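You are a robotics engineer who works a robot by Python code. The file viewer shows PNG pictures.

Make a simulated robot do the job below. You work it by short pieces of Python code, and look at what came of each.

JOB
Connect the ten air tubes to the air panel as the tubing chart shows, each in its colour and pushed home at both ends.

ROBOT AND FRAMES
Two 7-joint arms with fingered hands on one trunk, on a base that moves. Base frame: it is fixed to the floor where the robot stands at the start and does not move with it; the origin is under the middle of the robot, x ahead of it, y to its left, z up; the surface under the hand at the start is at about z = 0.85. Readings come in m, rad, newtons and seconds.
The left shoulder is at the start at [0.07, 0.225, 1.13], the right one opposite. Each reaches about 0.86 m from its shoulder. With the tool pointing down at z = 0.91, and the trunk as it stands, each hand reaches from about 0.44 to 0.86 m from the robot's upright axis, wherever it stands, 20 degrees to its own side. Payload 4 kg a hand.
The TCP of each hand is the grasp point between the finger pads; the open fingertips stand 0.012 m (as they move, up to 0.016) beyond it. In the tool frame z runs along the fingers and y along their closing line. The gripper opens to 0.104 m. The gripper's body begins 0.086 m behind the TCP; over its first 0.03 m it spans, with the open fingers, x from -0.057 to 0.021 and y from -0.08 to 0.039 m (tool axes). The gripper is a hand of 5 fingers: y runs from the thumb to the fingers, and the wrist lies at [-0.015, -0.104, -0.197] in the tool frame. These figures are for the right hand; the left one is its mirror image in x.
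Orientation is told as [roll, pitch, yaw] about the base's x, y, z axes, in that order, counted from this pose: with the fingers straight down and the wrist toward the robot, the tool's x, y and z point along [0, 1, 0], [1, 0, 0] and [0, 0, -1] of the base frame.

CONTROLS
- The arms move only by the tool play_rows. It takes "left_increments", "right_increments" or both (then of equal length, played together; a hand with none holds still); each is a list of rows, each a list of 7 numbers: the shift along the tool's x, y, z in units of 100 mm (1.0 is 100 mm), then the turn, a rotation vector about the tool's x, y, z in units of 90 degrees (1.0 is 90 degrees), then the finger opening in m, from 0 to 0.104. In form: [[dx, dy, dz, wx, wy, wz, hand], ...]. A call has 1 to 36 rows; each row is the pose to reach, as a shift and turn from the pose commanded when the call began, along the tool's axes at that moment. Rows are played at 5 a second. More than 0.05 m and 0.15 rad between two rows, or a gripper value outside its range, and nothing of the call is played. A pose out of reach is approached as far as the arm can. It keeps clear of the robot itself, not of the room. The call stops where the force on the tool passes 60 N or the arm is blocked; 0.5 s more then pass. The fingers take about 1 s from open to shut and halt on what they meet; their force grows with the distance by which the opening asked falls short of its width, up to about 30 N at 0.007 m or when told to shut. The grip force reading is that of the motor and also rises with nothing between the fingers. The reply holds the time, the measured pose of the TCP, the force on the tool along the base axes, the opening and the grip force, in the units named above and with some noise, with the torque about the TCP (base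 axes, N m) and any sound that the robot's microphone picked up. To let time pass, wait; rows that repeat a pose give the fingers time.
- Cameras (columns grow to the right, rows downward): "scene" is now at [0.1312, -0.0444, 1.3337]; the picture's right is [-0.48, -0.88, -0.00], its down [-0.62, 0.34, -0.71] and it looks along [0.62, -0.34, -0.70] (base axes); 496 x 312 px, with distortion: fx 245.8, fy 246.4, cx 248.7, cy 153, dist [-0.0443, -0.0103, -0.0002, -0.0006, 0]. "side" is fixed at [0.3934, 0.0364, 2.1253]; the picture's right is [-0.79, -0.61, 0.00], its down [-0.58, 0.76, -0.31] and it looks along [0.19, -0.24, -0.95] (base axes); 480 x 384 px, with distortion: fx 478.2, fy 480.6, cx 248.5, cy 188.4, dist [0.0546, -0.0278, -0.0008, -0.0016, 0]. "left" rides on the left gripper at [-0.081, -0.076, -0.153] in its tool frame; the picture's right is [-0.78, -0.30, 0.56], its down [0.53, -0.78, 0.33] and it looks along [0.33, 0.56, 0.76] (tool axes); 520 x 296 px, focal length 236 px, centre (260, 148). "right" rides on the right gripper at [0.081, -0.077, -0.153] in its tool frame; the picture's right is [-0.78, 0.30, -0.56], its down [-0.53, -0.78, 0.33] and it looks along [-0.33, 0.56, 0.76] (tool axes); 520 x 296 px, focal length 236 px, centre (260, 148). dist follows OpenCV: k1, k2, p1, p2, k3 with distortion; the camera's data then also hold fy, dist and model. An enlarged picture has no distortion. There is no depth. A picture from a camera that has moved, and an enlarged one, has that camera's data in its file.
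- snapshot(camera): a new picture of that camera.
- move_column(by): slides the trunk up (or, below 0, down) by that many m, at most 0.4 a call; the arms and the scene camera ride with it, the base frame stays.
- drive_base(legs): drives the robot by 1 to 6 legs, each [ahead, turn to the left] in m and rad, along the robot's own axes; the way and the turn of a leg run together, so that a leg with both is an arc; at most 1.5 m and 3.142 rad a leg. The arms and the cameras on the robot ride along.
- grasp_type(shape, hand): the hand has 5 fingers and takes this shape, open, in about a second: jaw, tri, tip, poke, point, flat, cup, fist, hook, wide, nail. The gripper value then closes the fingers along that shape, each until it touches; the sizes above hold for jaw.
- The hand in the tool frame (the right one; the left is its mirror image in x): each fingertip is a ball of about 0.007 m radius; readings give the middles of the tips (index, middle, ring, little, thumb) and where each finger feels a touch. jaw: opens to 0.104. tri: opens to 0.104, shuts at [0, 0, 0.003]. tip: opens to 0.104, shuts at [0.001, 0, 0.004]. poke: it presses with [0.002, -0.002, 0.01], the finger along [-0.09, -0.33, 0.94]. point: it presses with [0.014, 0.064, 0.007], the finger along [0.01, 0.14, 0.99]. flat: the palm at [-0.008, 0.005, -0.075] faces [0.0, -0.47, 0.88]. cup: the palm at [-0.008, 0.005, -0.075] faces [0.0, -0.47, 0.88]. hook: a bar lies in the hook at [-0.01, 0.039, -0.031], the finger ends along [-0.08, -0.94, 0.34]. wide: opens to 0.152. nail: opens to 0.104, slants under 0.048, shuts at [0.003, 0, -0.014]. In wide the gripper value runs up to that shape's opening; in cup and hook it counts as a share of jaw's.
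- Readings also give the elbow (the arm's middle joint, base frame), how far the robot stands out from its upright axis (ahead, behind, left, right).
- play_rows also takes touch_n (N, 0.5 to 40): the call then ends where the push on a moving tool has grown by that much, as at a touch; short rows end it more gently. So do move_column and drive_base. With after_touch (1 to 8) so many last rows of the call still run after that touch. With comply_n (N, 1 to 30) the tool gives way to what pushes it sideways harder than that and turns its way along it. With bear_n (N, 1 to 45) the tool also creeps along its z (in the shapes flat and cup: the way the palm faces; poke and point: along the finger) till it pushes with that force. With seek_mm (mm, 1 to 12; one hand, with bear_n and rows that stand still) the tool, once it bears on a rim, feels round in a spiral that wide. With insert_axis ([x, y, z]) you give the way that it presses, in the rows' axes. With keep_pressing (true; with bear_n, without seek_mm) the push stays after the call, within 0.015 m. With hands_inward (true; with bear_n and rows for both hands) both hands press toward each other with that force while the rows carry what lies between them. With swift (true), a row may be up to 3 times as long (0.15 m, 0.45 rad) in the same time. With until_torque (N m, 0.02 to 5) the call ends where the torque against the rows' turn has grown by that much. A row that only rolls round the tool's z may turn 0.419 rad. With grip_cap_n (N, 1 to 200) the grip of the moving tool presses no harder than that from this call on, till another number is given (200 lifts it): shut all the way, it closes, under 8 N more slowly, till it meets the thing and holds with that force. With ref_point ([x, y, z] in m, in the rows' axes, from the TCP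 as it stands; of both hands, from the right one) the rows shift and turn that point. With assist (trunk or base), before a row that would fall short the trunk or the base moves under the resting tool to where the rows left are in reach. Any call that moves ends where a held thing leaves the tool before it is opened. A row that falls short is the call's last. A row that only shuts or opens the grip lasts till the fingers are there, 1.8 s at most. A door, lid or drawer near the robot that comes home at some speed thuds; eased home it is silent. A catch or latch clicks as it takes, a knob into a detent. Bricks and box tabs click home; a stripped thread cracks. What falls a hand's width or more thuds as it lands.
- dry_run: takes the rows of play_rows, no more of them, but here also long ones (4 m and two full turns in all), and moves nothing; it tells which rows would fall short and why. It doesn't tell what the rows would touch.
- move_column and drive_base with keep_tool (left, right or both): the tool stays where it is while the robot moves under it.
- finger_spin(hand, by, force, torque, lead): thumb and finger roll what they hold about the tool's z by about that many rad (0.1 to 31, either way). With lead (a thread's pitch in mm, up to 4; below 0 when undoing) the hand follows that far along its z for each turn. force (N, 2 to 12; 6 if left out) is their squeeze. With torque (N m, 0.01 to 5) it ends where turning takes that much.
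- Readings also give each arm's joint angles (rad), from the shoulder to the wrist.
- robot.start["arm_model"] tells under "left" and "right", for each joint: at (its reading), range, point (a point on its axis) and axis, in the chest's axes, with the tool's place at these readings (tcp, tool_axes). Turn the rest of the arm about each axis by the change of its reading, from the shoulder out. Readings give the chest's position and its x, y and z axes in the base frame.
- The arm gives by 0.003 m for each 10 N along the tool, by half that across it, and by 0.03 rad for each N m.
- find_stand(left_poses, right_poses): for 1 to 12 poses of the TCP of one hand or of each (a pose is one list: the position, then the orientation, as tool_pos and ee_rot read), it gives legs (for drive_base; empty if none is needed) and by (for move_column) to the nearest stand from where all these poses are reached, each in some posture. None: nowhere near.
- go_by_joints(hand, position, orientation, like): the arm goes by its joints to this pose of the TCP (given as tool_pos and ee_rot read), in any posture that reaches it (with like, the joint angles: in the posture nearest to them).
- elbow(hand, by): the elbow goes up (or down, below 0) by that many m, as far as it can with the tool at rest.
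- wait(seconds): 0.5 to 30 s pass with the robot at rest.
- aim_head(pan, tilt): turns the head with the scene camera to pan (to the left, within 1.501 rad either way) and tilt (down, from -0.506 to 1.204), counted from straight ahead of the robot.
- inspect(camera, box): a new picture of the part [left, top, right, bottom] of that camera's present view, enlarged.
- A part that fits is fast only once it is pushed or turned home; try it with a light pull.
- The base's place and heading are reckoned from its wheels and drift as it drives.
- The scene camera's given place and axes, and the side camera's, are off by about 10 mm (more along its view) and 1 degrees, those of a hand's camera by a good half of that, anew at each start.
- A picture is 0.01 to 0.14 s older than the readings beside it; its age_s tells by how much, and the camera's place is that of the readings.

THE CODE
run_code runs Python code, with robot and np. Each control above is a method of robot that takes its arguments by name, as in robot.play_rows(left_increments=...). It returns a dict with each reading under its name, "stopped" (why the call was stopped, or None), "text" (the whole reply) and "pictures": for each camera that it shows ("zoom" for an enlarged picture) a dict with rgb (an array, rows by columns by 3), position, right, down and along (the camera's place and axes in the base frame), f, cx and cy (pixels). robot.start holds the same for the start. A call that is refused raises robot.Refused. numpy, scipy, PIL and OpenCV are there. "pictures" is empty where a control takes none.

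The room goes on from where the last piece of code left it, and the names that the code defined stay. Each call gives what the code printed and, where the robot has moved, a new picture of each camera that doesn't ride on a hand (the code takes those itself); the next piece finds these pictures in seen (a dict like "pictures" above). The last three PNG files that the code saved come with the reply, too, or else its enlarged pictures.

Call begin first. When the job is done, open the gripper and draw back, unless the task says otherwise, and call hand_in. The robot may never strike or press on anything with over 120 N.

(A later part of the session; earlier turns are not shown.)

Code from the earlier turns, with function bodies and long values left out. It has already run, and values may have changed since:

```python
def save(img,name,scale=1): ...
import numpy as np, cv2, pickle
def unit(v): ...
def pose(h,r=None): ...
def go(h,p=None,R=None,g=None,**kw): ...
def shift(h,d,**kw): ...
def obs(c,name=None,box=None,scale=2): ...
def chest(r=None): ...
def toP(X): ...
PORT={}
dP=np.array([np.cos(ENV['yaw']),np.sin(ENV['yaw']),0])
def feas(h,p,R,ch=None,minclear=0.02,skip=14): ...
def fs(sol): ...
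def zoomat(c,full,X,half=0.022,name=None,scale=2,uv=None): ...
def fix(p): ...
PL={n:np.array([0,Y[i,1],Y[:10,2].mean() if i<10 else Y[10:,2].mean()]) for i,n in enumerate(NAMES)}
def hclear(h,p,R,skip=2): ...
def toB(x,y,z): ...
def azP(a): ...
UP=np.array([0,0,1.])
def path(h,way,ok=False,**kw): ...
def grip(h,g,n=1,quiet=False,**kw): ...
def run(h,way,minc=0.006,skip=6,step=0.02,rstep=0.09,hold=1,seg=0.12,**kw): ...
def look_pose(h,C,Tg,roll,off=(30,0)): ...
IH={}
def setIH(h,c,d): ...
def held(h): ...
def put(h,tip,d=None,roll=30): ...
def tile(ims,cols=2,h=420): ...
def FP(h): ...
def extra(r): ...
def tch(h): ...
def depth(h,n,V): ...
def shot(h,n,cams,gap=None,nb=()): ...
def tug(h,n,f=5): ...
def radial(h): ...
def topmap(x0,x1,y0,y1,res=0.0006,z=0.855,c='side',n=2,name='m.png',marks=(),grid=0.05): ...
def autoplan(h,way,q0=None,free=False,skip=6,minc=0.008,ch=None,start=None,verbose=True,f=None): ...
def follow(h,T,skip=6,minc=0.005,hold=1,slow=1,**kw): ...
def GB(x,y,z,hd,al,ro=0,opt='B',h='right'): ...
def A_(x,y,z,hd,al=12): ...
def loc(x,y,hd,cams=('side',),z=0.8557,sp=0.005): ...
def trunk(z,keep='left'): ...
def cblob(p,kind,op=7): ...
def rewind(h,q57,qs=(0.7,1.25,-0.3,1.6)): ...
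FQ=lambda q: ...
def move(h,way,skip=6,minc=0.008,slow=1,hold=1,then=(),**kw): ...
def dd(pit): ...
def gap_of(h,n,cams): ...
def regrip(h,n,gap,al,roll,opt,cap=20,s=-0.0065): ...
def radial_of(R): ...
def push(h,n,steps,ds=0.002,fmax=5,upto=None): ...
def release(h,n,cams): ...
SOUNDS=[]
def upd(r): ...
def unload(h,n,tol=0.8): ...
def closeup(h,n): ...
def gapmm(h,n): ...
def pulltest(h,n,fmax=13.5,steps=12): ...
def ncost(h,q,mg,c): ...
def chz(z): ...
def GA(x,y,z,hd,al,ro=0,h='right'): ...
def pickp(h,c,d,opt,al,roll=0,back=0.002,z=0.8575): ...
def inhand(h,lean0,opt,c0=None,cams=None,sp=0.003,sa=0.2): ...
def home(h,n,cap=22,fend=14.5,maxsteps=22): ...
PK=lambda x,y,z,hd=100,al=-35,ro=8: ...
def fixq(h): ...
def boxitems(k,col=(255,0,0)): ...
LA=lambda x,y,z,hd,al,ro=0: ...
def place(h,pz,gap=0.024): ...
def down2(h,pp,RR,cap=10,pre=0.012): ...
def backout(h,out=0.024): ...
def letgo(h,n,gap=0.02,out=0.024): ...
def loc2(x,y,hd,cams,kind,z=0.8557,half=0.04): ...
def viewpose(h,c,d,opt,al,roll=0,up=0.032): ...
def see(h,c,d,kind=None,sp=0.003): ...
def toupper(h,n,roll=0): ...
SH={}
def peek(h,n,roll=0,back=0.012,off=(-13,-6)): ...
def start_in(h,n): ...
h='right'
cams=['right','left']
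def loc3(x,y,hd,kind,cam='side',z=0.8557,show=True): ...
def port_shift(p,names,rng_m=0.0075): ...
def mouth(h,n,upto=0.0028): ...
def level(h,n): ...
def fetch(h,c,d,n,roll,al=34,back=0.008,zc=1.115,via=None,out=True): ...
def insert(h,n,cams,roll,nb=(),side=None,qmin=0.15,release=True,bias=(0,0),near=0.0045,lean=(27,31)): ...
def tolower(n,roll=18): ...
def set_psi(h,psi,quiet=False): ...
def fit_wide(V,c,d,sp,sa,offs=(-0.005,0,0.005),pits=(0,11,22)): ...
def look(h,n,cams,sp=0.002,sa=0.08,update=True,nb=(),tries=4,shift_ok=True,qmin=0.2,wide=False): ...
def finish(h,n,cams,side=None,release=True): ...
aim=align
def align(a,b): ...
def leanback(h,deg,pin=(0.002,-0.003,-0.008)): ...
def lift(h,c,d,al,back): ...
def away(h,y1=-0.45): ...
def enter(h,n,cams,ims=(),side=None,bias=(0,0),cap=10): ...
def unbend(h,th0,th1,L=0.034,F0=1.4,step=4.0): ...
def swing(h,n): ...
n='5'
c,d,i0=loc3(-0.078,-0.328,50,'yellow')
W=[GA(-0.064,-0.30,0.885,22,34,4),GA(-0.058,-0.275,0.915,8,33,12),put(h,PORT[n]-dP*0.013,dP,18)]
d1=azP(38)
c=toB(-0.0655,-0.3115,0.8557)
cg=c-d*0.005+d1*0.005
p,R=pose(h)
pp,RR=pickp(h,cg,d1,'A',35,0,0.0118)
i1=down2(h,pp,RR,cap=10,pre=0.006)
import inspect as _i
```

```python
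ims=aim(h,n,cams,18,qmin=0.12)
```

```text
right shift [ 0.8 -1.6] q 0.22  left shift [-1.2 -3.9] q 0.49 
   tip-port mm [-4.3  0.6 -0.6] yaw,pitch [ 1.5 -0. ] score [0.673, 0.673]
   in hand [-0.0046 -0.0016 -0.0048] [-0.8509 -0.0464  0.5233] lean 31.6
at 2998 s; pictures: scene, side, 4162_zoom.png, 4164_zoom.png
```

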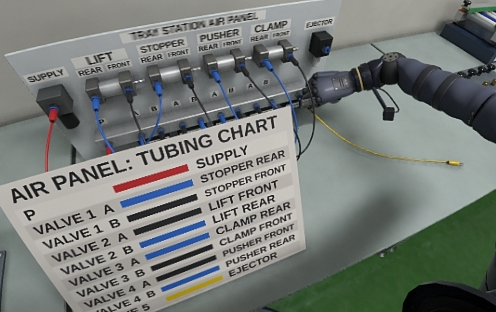

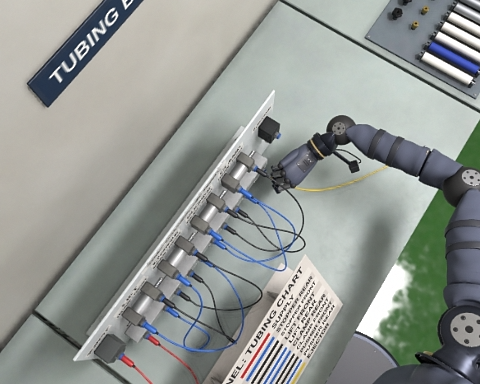

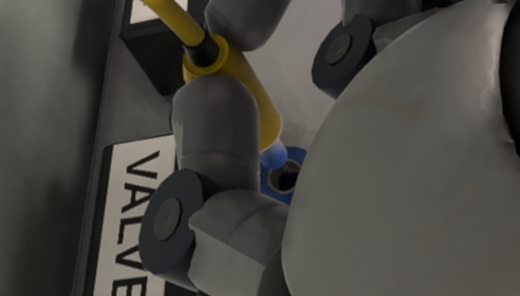

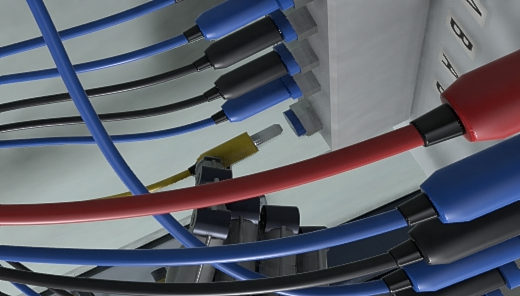

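```python
enter(h,n,cams,ims)
```

```text
mouth 0.3:0.3 | 1.8:0.2 | 3.0:0.1
   level by mm [-0.   0.7  0.1]
   push (mm:N) 4.3:1.7 | 6.0:2.5 | 7.9:3.5 | 9.2:3.1  F [-3.1 -0.8 -0.4] gf 9.9 gap 0.0054
at 3006 s; pictures: scene, side, a.png
```

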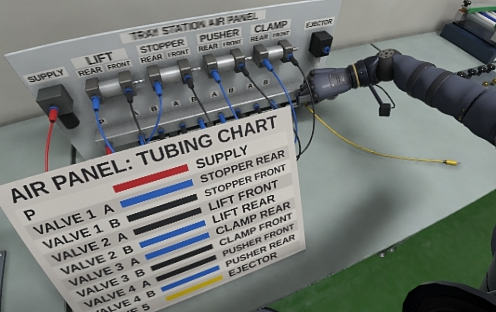

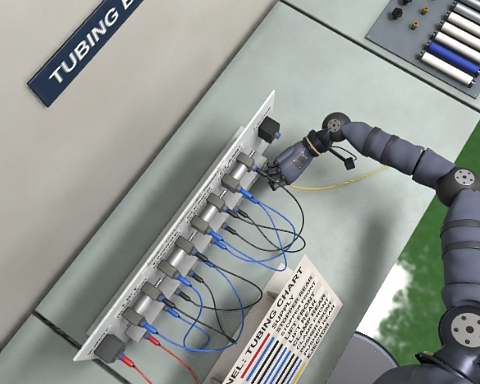

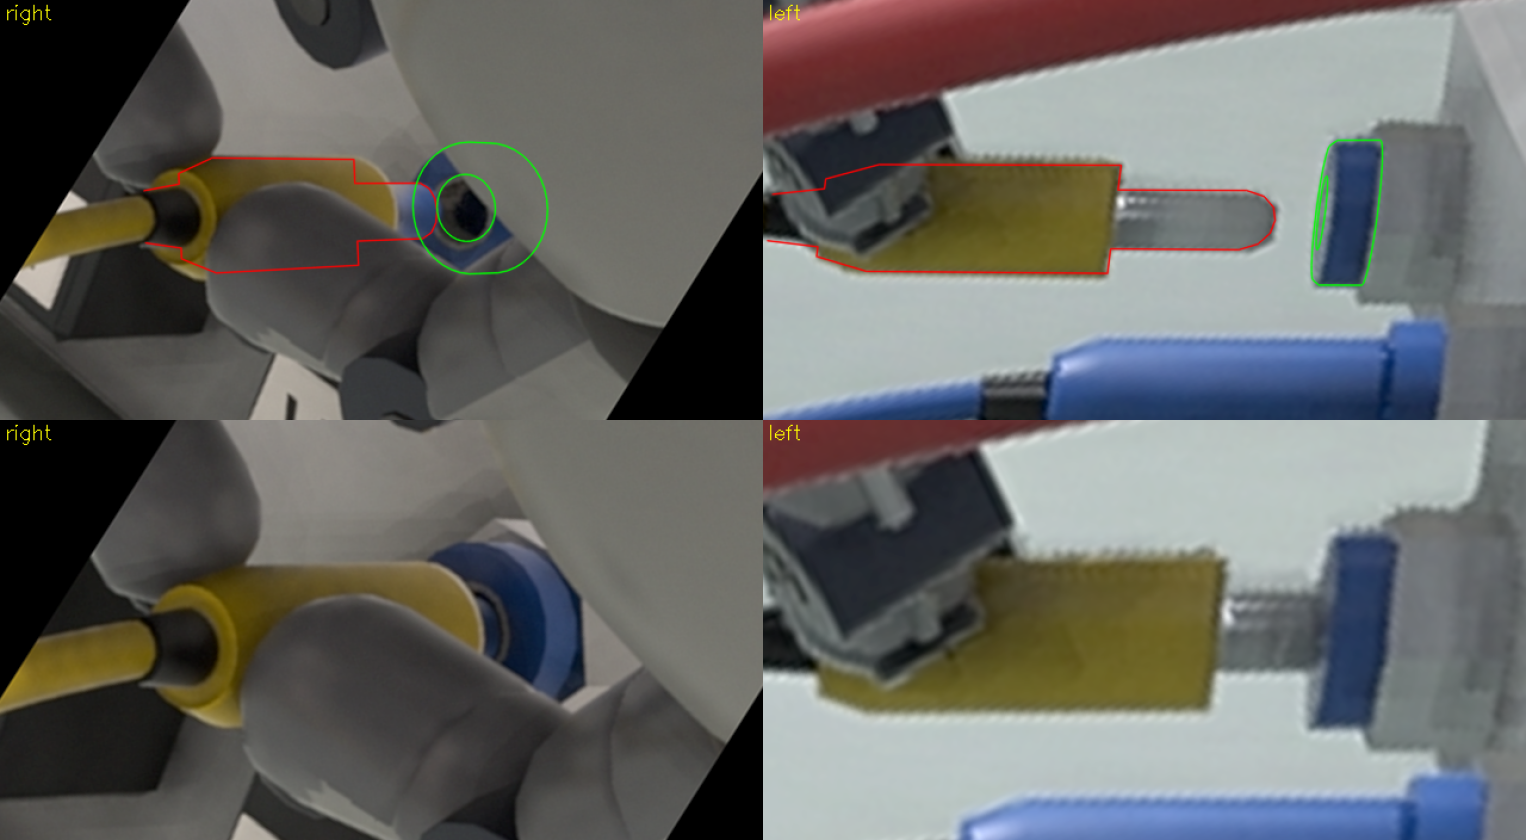

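```python
finish(h,n,cams)
print(SOUNDS[-3:])
```

```text
t=3016.6 right p=[ 0.6169 -0.3281  0.932 ] e=[-0.568 -0.307  1.715] F=[-0.5  0.9  3.2] gap=0.0003 gf=21.7
   stopped in row 4 (right hand): the held thing left the tool; the commanded pose is now the measured one
Traceback (most recent call last):
  File "code343", line 1, in <module>
    finish(h,n,cams)
    ~~~~~~^^^^^^^^^^
  File "code220", line 46, in finish
    side=side or cams[1:2]; s=home(h,n); i1=shot(h,n,side)
                              ~~~~^^^^^
  File "code131", line 6, in home
    r=shift(h,dP*0.0018+EY*lat[0]+UP*lat[1],step=0.003,hold=3,quiet=True); F=FP(h); c,d=held(h); x=(toP(c+d*0.029)[0]-PL[n])[0]
  File "code31", line 6, in path
    if r['stopped'] and not ok and 'touch_n' not in kw: raise Halt(r['stopped'])
                                                        ^^^^^^^^^^^^^^^^^^^^^^^^
Halt: stopped in row 4 (right hand): the held thing left the tool; the commanded pose is now the measured one
at 3017 s; pictures: scene, side
```

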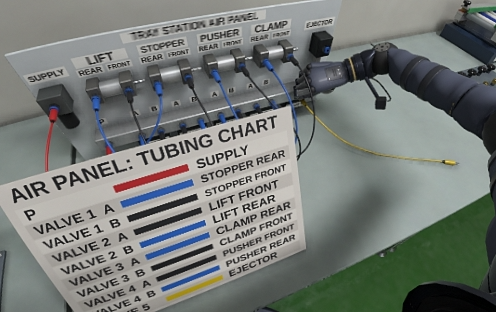

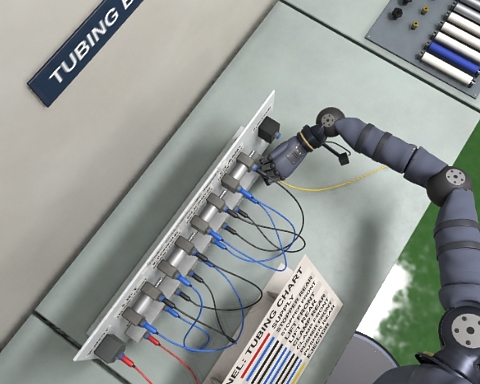

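```python
print(SOUNDS[-3:])
i1=shot(h,n,cams)
print(type(i1), len(i1))
try:
    save(tile(i1,2),'a.png')
except Exception as e:
    print('err',e)
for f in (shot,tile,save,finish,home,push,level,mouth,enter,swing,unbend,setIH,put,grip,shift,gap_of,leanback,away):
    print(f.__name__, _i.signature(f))
```

```text
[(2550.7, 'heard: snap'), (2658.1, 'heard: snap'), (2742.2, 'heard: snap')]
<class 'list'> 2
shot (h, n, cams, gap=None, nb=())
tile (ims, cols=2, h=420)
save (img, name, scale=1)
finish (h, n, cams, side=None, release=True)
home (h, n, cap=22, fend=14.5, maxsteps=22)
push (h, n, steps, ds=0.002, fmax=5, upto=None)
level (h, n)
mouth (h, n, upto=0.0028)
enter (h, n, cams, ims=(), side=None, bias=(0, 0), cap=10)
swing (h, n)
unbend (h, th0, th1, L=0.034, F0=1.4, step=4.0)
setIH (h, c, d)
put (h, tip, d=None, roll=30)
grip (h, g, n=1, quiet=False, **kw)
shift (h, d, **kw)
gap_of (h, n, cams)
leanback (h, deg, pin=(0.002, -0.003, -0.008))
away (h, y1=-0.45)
at 3017 s; pictures: a.png
```

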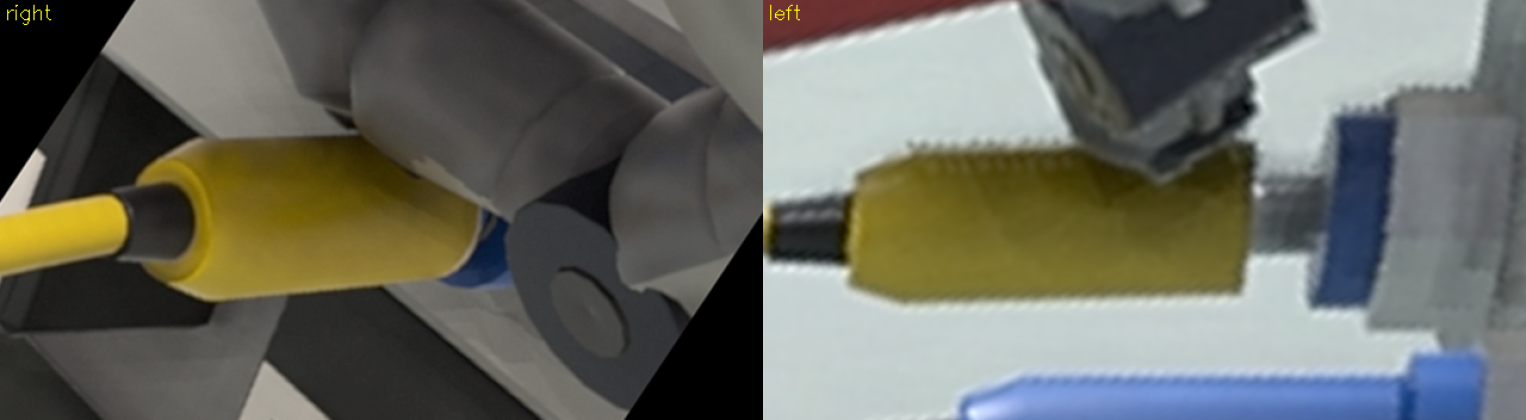

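```python
print(PL['4B'],PL['5'])
print(gap_of(h,n,cams))
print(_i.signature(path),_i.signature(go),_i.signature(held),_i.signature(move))
print(IH[h])
r=shift(h,UP*0.004,step=0.003,hold=2)
grip(h,0.02,n=3)
```

```text
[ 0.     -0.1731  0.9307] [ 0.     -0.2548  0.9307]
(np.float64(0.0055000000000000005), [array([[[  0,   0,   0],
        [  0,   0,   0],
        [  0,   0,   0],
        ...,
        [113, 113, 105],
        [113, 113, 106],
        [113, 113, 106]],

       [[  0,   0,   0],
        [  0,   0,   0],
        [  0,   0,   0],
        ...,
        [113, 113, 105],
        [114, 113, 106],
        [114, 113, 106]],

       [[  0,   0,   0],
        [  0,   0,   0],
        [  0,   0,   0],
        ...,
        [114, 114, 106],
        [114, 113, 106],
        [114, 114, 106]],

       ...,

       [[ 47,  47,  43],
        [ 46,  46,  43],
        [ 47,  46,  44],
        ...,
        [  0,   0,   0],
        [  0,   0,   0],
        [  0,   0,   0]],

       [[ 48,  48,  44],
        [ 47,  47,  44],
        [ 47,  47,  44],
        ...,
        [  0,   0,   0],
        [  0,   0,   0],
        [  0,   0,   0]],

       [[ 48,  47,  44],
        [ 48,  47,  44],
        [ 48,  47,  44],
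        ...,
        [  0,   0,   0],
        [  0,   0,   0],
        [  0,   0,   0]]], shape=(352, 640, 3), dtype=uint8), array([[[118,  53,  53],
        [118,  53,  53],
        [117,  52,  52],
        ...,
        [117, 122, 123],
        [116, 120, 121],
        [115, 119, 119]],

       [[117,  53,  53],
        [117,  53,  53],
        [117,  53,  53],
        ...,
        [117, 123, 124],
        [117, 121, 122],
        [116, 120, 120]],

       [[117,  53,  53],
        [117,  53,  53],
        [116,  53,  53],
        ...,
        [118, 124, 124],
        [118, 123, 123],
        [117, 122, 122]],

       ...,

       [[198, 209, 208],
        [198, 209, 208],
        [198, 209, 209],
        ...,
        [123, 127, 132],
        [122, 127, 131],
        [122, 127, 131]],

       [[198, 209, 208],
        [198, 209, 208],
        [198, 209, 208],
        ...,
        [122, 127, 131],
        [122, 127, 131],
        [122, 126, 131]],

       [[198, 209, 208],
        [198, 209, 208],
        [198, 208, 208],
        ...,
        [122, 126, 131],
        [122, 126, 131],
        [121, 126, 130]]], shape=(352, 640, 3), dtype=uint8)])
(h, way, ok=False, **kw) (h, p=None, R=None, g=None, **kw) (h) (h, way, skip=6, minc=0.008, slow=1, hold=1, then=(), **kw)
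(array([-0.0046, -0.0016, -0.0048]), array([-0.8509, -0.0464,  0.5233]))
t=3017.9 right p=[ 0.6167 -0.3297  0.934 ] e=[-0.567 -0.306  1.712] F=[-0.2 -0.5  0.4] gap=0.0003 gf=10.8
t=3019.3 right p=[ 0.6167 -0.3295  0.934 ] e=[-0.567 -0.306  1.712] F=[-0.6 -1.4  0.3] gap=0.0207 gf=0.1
at 3019 s; pictures: scene, side, 4196_zoom.png, 4198_zoom.png
```

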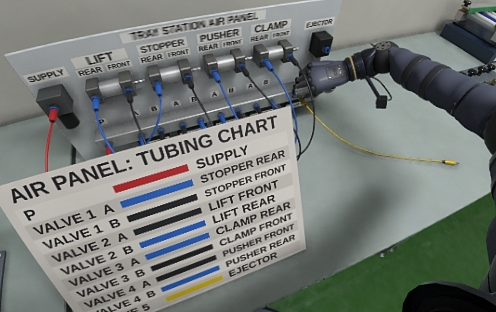

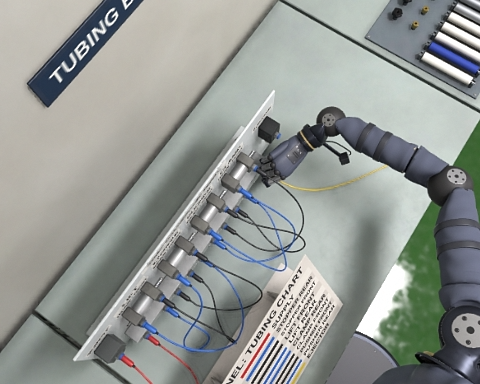

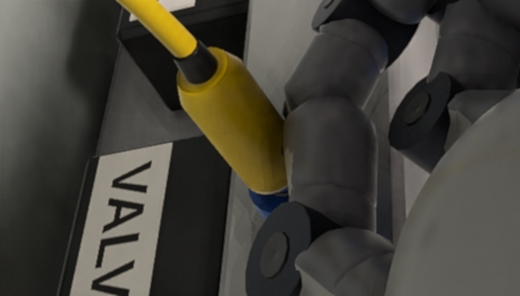

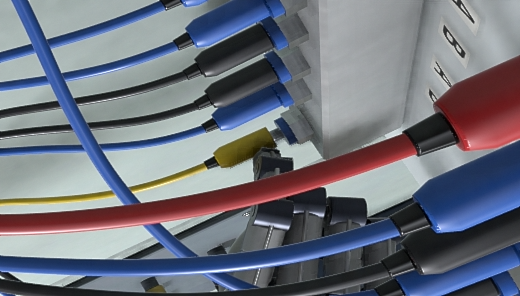

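```python
IH[h]=(np.array([-0.002,-0.003,-0.011]),unit(np.array([-0.851,-0.046,0.523])))
T=put(h,PORT[n]+dP*0.0095,dP,18)
print(T[0],toP(T[0]),toP(np.array([0.6167,-0.3295,0.934])))
r=path(h,[(T[0]+UP*0.007,T[1])],step=0.004,hold=2)
r=path(h,[(T[0],T[1])],step=0.002,hold=3)
save(tile(shot(h,n,cams),2),'a.png')
```

```text
[ 0.604  -0.3279  0.9217] [[-0.0156 -0.2486  0.9217]] [[-0.0031 -0.251   0.934 ]]
t=3020.6 right p=[ 0.6046 -0.3275  0.9286] e=[-0.571 -0.313  1.694] F=[-0.4 -0.3  0.6] gap=0.0207 gf=0.0
t=3022.1 right p=[ 0.6038 -0.3289  0.921 ] e=[-0.562 -0.317  1.68 ] F=[0.4 0.4 0.5] gap=0.0207 gf=0.1
at 3022 s; pictures: scene, side, a.png
```

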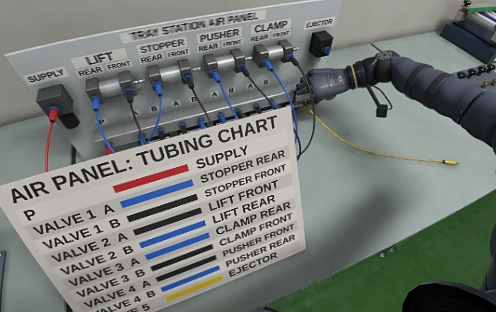

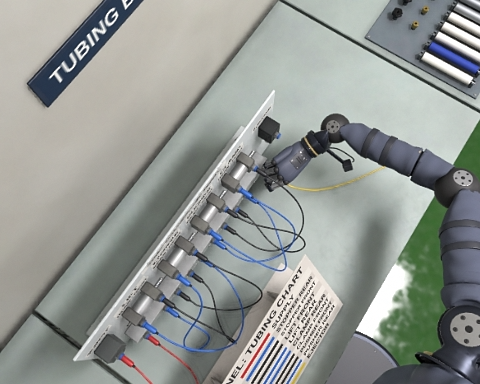

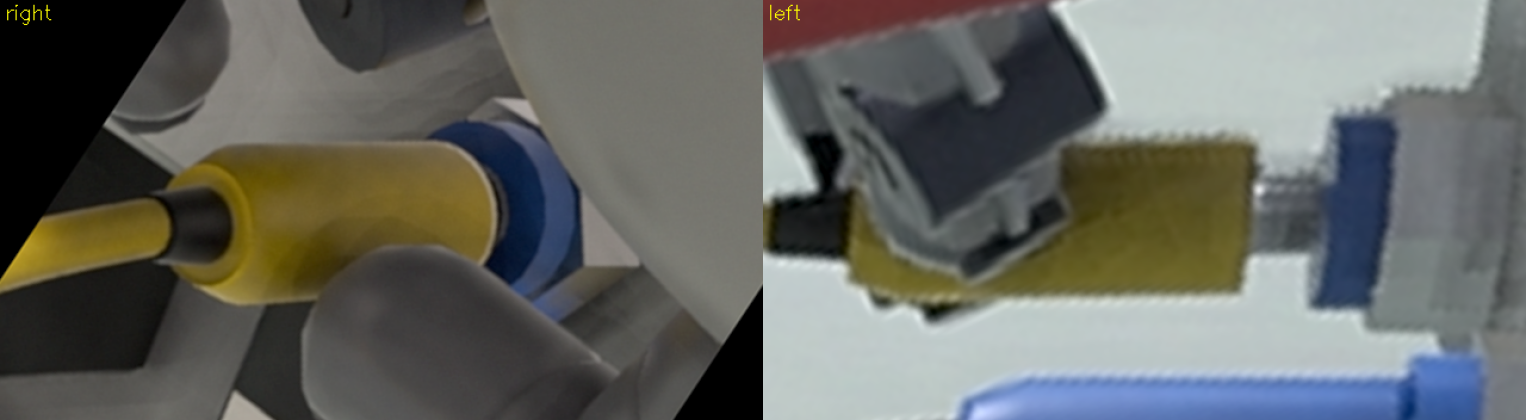

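```python
r=grip(h,0.0,n=4,grip_cap_n=7)
print(r.get('right_touch'))
level(h,n)
save(tile(shot(h,n,cams),2),'a.png')
```

```text
t=3024.2 right p=[ 0.6038 -0.3288  0.9212] e=[-0.562 -0.317  1.68 ] F=[ 0.2  0.8 -0.1] gap=0.0072 gf=7.4
   right_touch: [[0.0006, 0.0044, -0.0101], -, -, -, [0.0019, -0.0072, -0.0145]]
[[0.0006, 0.0044, -0.0101], None, None, None, [0.0019, -0.0072, -0.0145]]
   level by mm [-0.  -0.2 -0.1]
at 3024 s; pictures: scene, side, a.png
```

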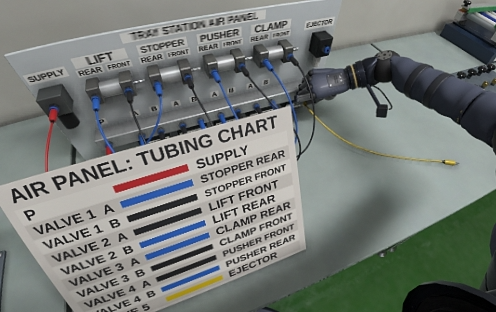

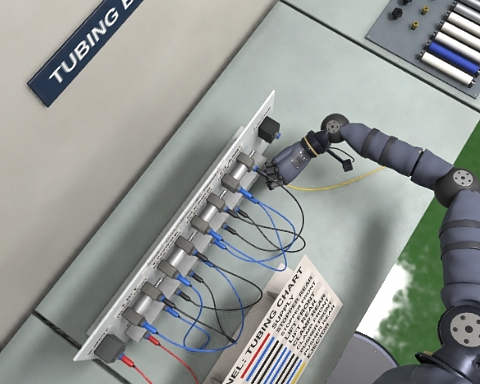

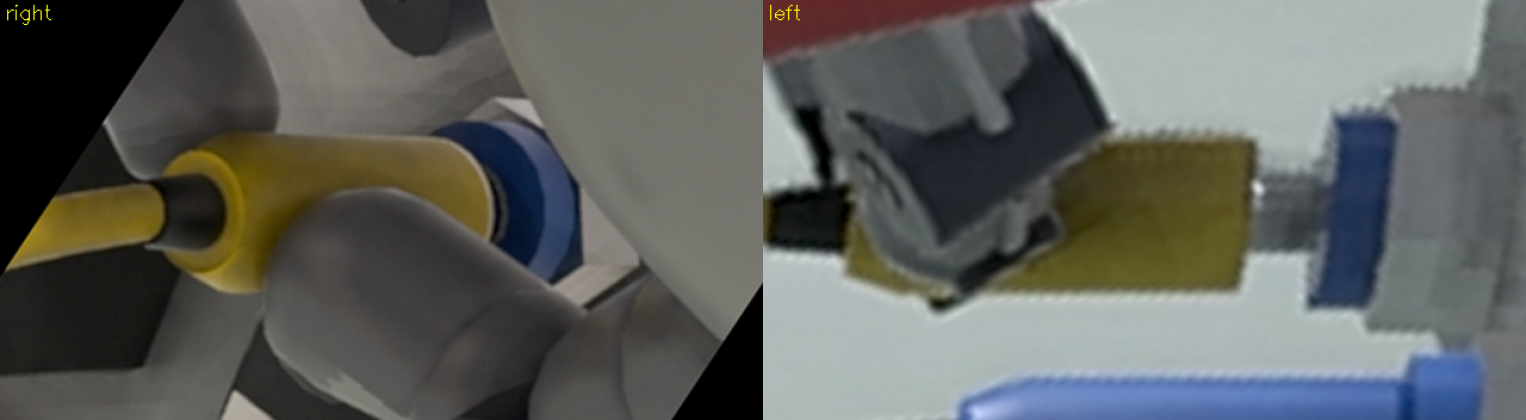

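```python
finish(h,n,cams)
print(SOUNDS[-3:])
```

```text
** 3029.9 heard: snap
   home (mm:N) 8.9:4.2 | 9.0:6.5 | 8.6:9.8 | 11.3:11.1 | 14.0:9.9* | 15.4:9.4* | 15.7:13.1* | 15.9:16.1*  F [-16.1   0.4   0.9] gf 21.8 gap 0.0061
   unloaded [-1.1 -0.3  2. ]
t=3038.8 right p=[ 0.5975 -0.3365  0.9433] e=[-0.562 -0.316  1.681] F=[-0.5 -0.3  0. ] gap=0.0203 gf=0.0
   q [ 1.07   1.115 -1.199  1.253  2.503 -1.061 -2.077] psi 93 (0.02, 'uports', 15)
   SNAP ['1A', '1B', '2A', '2B', '3A', '3B', '4A', '4B', '5', 'CF', 'CR', 'LF', 'LR', 'P', 'PF', 'PR', 'SF', 'SR', 'SUP']
[(2658.1, 'heard: snap'), (2742.2, 'heard: snap'), (3029.9, 'heard: snap')]
at 3039 s; pictures: scene, side, a.png
```

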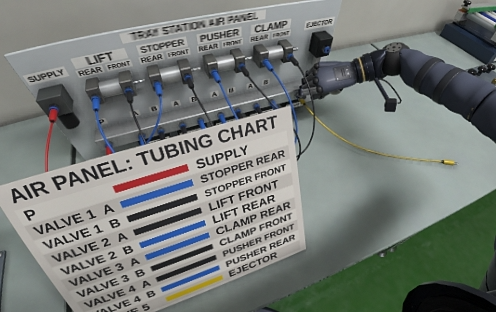

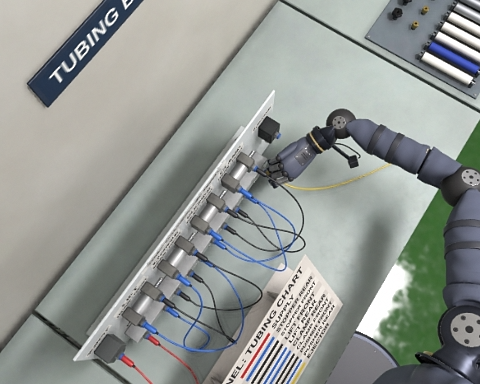

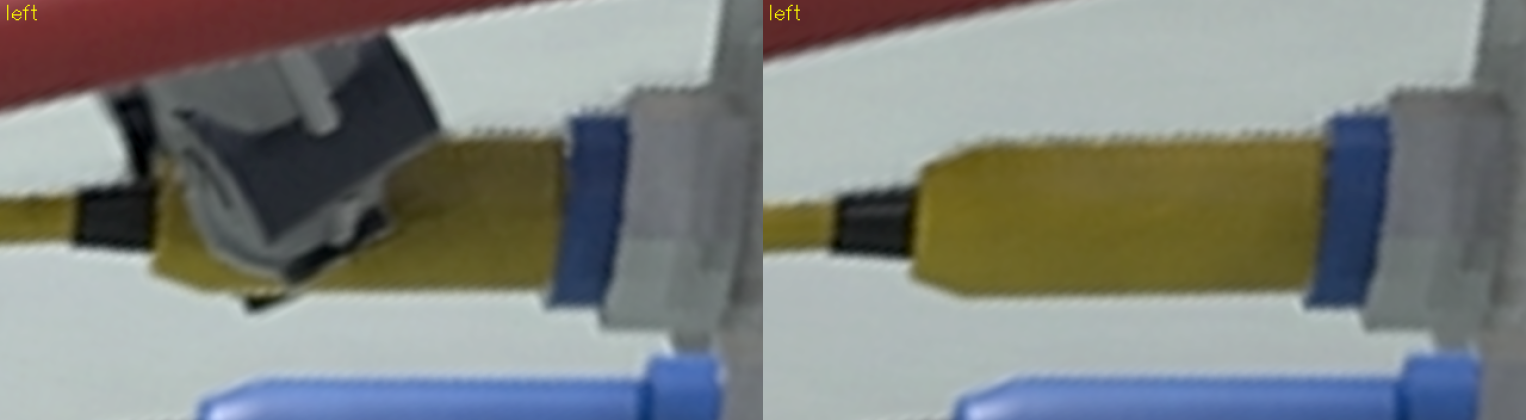

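```python
move(h,[GA(-0.05,-0.275,0.965,0,28,14),GA(-0.09,-0.36,1.0,-10,30,8),GA(-0.16,-0.45,1.02,-40,32,0)],skip=3,minc=0.004)
```

```text
   plan 11 rows cost 2.4 min margin 0.30 min arm clear 0.125 psi [93, 97, 97, 97, 97, 105, 105, 105, 105, 105, 105] 
     q0 [ 1.07  1.12 -1.2   1.25  2.5  -1.06 -2.08] q1 [-0.58  1.32  0.76  1.72  1.69 -0.98 -1.22]
t=3047.1 right p=[ 0.4841 -0.5425  1.0092] e=[-0.563  0.004  0.938] F=[0.3 0.1 0.3] gap=0.0203 gf=0.0
   q [-0.33  1.23  0.63  1.74  1.58 -1.11 -1.2 ] psi 114 (0.155, 'uports', 4)
at 3047 s; pictures: scene, side
```

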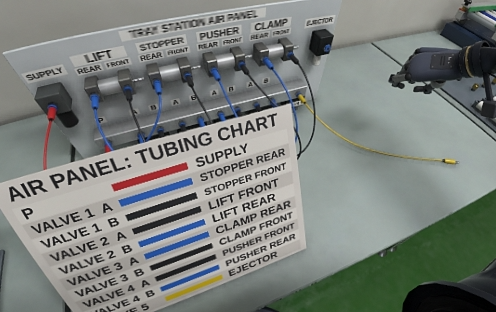

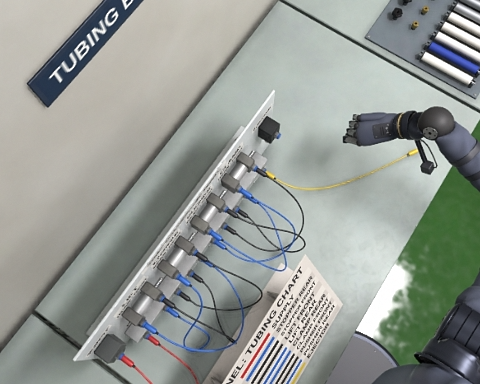

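```python
topmap(-0.42,0.06,-0.78,-0.15,res=0.0007)
print(robot.start.keys())
import types
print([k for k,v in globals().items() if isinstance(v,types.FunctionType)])
```

```text
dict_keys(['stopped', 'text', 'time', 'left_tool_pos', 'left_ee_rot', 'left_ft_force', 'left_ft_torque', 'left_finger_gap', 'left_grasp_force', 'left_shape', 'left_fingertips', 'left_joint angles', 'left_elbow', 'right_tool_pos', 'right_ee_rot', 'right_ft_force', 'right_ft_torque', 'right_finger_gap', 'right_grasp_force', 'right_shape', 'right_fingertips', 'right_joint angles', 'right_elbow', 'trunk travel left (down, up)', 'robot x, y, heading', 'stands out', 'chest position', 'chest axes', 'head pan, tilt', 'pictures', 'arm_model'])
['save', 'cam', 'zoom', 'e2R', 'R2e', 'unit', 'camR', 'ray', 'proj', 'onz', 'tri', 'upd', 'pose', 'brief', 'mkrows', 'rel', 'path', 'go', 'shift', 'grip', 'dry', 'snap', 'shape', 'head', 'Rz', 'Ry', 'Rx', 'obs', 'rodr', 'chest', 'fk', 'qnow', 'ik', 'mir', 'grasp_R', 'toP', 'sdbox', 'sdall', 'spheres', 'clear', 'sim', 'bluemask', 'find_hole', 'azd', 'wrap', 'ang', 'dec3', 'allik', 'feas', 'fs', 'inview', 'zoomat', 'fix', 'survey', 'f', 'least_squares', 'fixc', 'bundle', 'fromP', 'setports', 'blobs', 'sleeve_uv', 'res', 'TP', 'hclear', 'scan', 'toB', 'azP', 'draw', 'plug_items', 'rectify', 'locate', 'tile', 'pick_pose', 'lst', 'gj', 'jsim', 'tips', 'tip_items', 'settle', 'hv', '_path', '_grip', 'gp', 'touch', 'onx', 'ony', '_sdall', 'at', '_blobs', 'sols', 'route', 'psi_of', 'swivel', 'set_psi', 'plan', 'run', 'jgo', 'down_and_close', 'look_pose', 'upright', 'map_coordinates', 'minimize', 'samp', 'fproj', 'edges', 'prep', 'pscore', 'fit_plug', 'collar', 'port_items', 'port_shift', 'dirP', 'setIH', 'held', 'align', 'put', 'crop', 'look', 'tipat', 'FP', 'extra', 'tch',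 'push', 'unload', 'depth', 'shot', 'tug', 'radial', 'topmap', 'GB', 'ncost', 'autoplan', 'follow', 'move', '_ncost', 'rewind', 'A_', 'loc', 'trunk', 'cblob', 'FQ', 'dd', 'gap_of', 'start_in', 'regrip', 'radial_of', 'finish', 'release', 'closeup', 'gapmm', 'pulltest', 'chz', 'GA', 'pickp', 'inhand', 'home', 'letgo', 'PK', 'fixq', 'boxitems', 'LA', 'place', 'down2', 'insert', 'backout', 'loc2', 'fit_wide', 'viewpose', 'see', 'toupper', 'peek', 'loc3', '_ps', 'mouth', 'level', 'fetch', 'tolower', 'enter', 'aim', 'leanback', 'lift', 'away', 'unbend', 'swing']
at 3047 s; pictures: m.png
```

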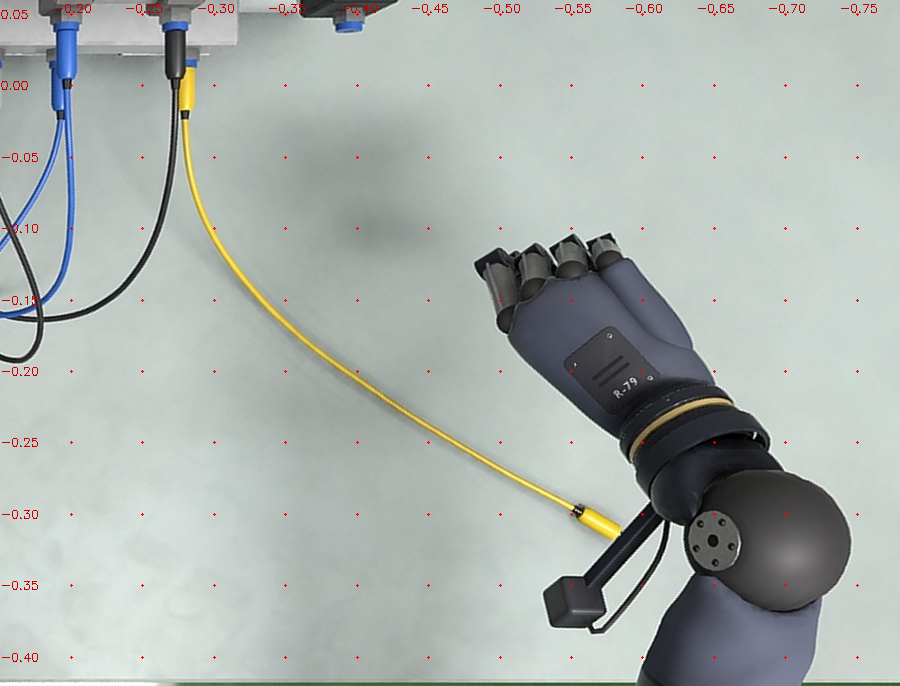

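```python
import linecache
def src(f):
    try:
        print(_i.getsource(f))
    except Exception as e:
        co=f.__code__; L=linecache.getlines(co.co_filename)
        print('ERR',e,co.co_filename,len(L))
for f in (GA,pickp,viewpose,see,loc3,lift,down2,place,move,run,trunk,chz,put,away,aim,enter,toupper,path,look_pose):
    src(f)
```

```text
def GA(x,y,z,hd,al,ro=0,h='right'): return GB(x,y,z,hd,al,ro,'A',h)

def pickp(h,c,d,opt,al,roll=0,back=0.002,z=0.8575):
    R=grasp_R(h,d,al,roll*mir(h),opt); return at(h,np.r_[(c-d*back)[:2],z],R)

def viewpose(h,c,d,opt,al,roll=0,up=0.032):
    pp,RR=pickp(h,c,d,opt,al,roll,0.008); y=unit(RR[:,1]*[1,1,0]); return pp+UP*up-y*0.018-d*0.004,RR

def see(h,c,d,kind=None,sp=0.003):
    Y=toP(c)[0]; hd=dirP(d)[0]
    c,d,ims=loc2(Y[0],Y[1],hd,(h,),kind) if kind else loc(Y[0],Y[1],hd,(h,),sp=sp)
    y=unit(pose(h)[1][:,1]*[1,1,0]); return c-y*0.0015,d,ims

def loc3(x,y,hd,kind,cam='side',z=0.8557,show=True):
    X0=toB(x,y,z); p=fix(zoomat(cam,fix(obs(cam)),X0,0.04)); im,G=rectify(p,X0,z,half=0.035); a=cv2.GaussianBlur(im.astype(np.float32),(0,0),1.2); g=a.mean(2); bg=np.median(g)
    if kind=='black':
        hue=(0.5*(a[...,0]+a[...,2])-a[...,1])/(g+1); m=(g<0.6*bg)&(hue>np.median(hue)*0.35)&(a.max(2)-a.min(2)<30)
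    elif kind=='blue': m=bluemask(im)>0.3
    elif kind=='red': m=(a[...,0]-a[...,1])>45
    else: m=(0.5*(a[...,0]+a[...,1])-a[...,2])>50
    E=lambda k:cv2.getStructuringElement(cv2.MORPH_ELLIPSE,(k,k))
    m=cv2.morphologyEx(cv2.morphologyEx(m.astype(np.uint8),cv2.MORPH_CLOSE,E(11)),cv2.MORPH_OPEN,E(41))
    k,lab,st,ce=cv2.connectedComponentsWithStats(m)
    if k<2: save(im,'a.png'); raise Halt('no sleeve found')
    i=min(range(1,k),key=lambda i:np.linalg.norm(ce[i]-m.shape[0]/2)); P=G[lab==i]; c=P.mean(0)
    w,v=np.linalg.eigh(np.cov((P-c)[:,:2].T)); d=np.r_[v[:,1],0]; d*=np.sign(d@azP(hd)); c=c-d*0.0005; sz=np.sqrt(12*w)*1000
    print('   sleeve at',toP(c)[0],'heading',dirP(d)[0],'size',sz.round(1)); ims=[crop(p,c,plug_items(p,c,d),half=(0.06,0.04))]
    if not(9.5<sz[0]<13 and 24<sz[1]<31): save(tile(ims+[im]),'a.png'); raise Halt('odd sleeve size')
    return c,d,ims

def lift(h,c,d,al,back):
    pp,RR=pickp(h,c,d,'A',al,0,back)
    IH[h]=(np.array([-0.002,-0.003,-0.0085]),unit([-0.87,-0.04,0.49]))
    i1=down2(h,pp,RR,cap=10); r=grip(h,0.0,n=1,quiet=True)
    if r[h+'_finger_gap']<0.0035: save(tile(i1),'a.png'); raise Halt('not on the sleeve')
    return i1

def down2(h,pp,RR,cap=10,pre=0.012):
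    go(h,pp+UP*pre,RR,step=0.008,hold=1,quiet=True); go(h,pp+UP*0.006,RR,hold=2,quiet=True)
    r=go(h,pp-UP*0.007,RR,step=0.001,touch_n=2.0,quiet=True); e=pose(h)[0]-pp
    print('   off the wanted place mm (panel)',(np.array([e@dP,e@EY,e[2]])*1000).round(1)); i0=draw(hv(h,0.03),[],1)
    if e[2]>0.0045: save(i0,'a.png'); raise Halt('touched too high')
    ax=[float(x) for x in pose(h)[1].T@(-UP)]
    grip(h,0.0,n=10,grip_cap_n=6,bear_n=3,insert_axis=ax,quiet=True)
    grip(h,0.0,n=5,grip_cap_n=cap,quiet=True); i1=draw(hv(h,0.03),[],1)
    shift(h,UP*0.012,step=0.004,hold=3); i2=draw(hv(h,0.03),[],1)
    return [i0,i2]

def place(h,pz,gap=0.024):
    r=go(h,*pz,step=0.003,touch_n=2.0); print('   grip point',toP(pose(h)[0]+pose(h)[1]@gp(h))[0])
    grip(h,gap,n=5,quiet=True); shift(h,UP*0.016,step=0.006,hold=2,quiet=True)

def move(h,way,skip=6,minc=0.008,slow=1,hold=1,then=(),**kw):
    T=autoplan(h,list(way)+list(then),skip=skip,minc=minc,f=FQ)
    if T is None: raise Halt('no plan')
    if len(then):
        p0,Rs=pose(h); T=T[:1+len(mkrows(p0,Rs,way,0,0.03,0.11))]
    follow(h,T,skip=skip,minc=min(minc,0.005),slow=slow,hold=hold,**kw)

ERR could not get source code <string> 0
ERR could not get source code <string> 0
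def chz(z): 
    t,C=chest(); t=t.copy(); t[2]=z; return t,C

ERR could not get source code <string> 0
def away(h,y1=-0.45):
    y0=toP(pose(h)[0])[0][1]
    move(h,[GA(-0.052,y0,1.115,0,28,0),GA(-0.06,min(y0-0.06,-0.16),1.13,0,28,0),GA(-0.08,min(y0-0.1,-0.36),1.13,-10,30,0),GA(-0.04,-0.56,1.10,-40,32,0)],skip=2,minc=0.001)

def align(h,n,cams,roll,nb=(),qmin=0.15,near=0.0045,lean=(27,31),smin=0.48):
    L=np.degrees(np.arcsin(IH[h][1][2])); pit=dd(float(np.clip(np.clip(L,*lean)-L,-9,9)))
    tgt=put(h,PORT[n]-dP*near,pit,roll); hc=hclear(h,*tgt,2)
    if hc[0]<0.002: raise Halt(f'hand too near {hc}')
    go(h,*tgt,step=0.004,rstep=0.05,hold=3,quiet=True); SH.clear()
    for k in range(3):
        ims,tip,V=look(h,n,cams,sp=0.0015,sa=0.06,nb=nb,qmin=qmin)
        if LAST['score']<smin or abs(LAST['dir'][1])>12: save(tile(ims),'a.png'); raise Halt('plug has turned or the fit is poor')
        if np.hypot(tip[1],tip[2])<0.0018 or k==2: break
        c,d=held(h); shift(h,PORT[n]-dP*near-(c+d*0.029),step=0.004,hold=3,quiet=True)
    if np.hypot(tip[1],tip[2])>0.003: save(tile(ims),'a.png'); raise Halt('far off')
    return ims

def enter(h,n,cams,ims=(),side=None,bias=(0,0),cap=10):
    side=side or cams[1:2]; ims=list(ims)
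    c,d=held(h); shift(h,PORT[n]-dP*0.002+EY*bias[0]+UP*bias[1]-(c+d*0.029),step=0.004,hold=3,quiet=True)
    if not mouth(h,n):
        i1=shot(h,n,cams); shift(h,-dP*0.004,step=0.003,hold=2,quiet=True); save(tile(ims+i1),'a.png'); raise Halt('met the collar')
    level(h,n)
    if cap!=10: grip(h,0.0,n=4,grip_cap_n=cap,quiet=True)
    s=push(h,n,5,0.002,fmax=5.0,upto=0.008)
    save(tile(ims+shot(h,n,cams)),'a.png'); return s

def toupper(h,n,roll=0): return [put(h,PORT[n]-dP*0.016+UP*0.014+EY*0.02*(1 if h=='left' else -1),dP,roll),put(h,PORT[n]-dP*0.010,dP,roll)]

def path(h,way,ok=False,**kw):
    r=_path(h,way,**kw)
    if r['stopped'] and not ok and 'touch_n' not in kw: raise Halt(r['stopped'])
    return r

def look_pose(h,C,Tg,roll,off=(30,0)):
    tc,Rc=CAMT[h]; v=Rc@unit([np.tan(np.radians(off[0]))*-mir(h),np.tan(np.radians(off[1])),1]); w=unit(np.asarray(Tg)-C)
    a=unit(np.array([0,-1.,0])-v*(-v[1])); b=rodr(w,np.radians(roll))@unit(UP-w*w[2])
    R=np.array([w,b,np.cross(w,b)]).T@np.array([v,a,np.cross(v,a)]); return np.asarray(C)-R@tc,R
at 3047 s; pictures: none, as the robot has not moved
```

```python
print('chest',chest()[0], 'PL EJ',PL['EJ'])
IH[h]=(np.array([-0.004,-0.003,-0.008]),unit(np.array([-0.855,-0.06,0.51])))
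cands={'pick':GA(-0.303,-0.563,0.8575,-120,35,0),'mid':GA(-0.22,-0.60,0.875,-90,35,0),'lay':GA(-0.13,-0.57,0.8575,-55,35,0),'lay2':GA(-0.10,-0.53,0.8575,-40,35,0),
 'up':GA(-0.10,-0.42,0.98,-15,32,0),'EJ':put(h,PORT['EJ']-dP*0.012,dP,0),'EJin':put(h,PORT['EJ']+dP*0.016,dP,0)}
for z in (1.19,1.24,1.28,1.32):
    print('trunk',z)
    for k,(p,R) in cands.items():
        s=feas(h,p,R,chz(z))
        print('  ',k,fs(s))
for k in ('EJ','EJin'): print(k,hclear(h,*cands[k],2))
```

```text
chest [-0.     -0.0003  1.1936] PL EJ [ 0.     -0.3095  1.0617]
trunk 1.19
   pick N[ -75, 150]#16P[ -75,  75]#4 
   mid N[-150, 150]#20P[ -90, 150]#14
   lay N[-150, 150]#15P[ -90, 150]#14
   lay2 N[-150, 150]#12P[-150, 150]#13
   up N[  15, 150]#9 P[ -75, 150]#16
   EJ N[  30, 150]#8 P[ -60, 150]#13
   EJin N[  75, 150]#6 P[ -60, 150]#12
trunk 1.24
   pick N[-150, 150]#15               
   mid N[-150, 150]#17P[ -90, 150]#12
   lay N[-150, 150]#14P[ -90, 150]#12
   lay2 N[-150, 150]#12P[-150, 150]#13
   up N[  30, 150]#7 P[ -75, 150]#15
   EJ N[  30, 150]#7 P[ -60, 150]#12
   EJin N[  30, 150]#7 P[ -75, 150]#14
trunk 1.28
   pick N[-150, 150]#12               
   mid N[-150, 150]#14P[ -75, 150]#8 
   lay N[-150, 150]#14P[-150, 150]#12
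   lay2 N[-150, 150]#12P[-150, 150]#12
   up N[  30, 150]#7 P[ -90, 150]#16
   EJ N[  30, 150]#7 P[ -75, 150]#13
   EJin N[  30, 150]#7 P[ -75, 150]#13
trunk 1.32
   pick N[-150, 150]#15               
   mid N[-150, 150]#15P[ -60, 150]#5 
   lay N[-150, 150]#14P[-150, 150]#13
   lay2 N[-150, 150]#13P[-150, 150]#13
   up N[-105, 150]#7 P[-105, 150]#12
   EJ N[  30, 150]#7 P[ -75, 150]#14
   EJin N[  30, 150]#7 P[ -75, 150]#11
EJ (0.041, 'uports', 12)
EJin (0.019, 'uports', 2)
at 3047 s; pictures: none, as the robot has not moved
```

```python
trunk(1.29,'both')
LP=look_pose('left',toB(-0.075,0.50,1.235),PORT['EJ']-dP*0.01,-5)[:2]
move('left',[LP])
p=fix(zoomat('left',fix(obs('left')),PORT['EJ']-dP*0.02,0.09))
save(p['rgb'],'a.png',2)
```

```text
trunk 1.287 None (0.065, 'stand2', 22) (0.165, 'uports', 12)
   plan 6 rows cost 0.9 min margin 0.30 min arm clear 0.134 psi [98, 97, 97, 97, 105, 105] 
     q0 [-0.07  1.23 -0.07  1.64  2.28 -1.43  1.61] q1 [ 0.11  1.32 -0.01  1.97  2.33 -1.31  2.04]
t=3050.5 left p=[0.4107 0.2378 1.179 ] e=[ 2.577  1.428 -2.064] F=[-0.9 -0.5 -0.5] gap=0.0199 gf=0.1
   q [ 0.11  1.36 -0.04  1.97  2.37 -1.28  2.01] psi 102 (0.038, 'chart', 12)
at 3051 s; pictures: scene, side, a.png
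```

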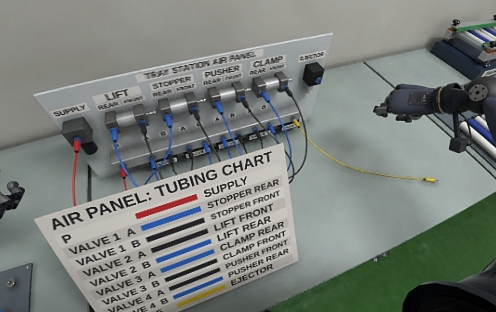

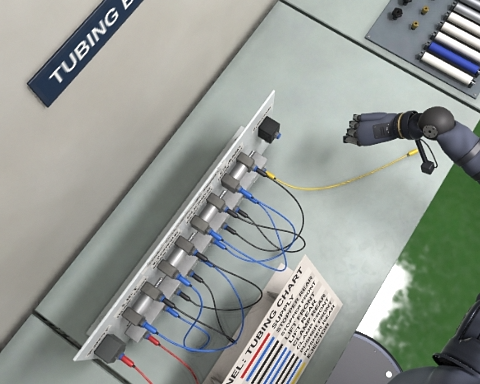

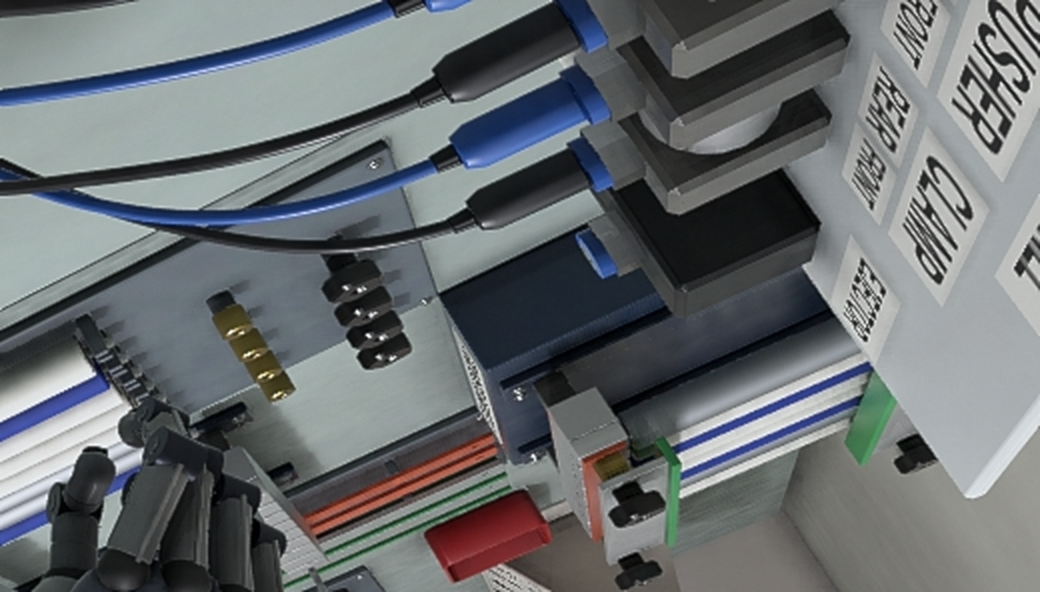

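```python
c=toB(-0.307,-0.57,0.8557); d=azP(-120)
vp=viewpose(h,c,d,'A',35)
move(h,[GA(-0.24,-0.54,0.96,-85,34,0),(vp[0]+UP*0.02,vp[1]),vp],skip=3,hold=2)
c,d,ims=see(h,c,d,'yellow')
save(tile(ims),'a.png')
```

```text
plan 16 rows cost 2.3 min margin 0.30 min arm clear 0.168 psi [110, 105, 97, 97, 97, 97, 97, 97, 97, 97, 97, 97, 97, 97, 97, 97] 
     q0 [-0.35  1.13  0.46  1.69  1.53 -0.94 -1.32] q1 [-0.67  0.97  0.37  1.79  0.14 -1.05  0.58]
t=3056.7 right p=[ 0.3189 -0.6601  0.8801] e=[-0.618  0.    -0.452] F=[ 0.  -0.2 -0.1] gap=0.0203 gf=0.1
   q [-0.57  0.82  0.42  1.79  0.1  -1.07  0.39] psi 110 (0.036, 'table', 3)
   blob [-0.3061 -0.5701  0.8557]
   plug at [-0.3043 -0.5663  0.8557] heading -120.4 score 0.58
at 3057 s; pictures: scene, side, a.png
```

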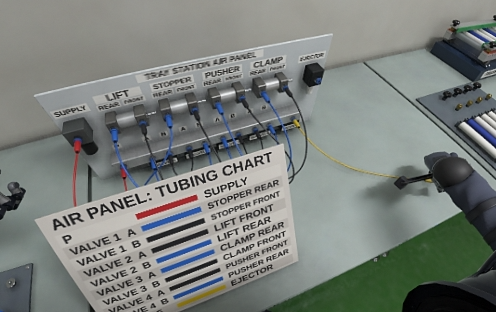

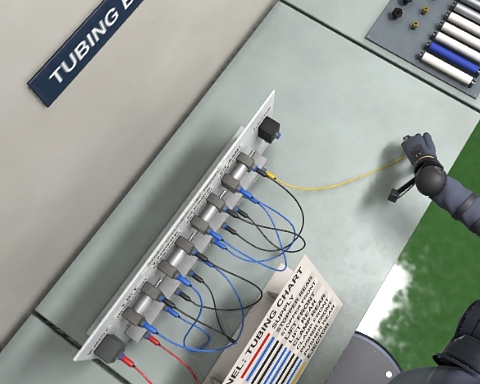

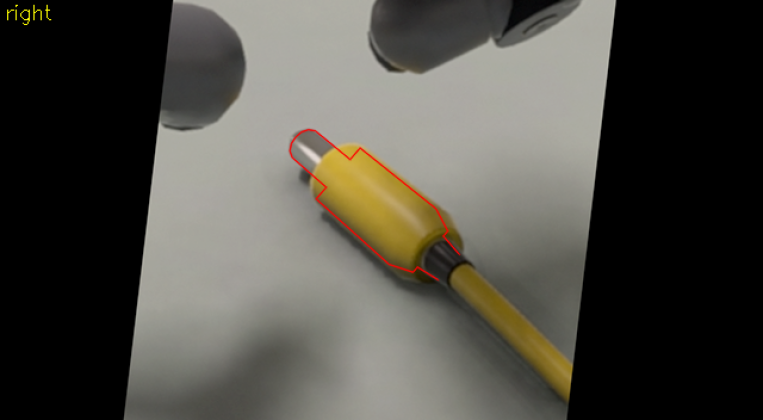

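```python
grip(h,0.024,n=2,quiet=True)
i1=lift(h,c,d,35,0.0105)
save(tile(i1),'a.png')
```

```text
t=3061.5 right p=[ 0.3381 -0.6659  0.8479] e=[-0.607 -0.001 -0.461] F=[-0.2 -0.2  0.4] gap=0.024 gf=0.0
   right_touch: [[0.0054, 0.0149, -0.0065], -, -, -, [0.0079, -0.0152, -0.0081]]
   stopped in row 9 (right hand): the force on the tool changed by as much as was asked; the commanded pose now lies on the row's line, as far along as the tool got
   off the wanted place mm (panel) [ 0.5 -1.  -0.1]
t=3066.6 right p=[ 0.3365 -0.6645  0.8583] e=[-0.607  0.001 -0.461] F=[-0.4 -0.4  0.1] gap=0.0062 gf=4.4
   right_touch: [[0.0035, 0.0039, -0.0121], -, -, -, [0.0037, -0.0069, -0.0126]]
at 3067 s; pictures: scene, side, a.png
```

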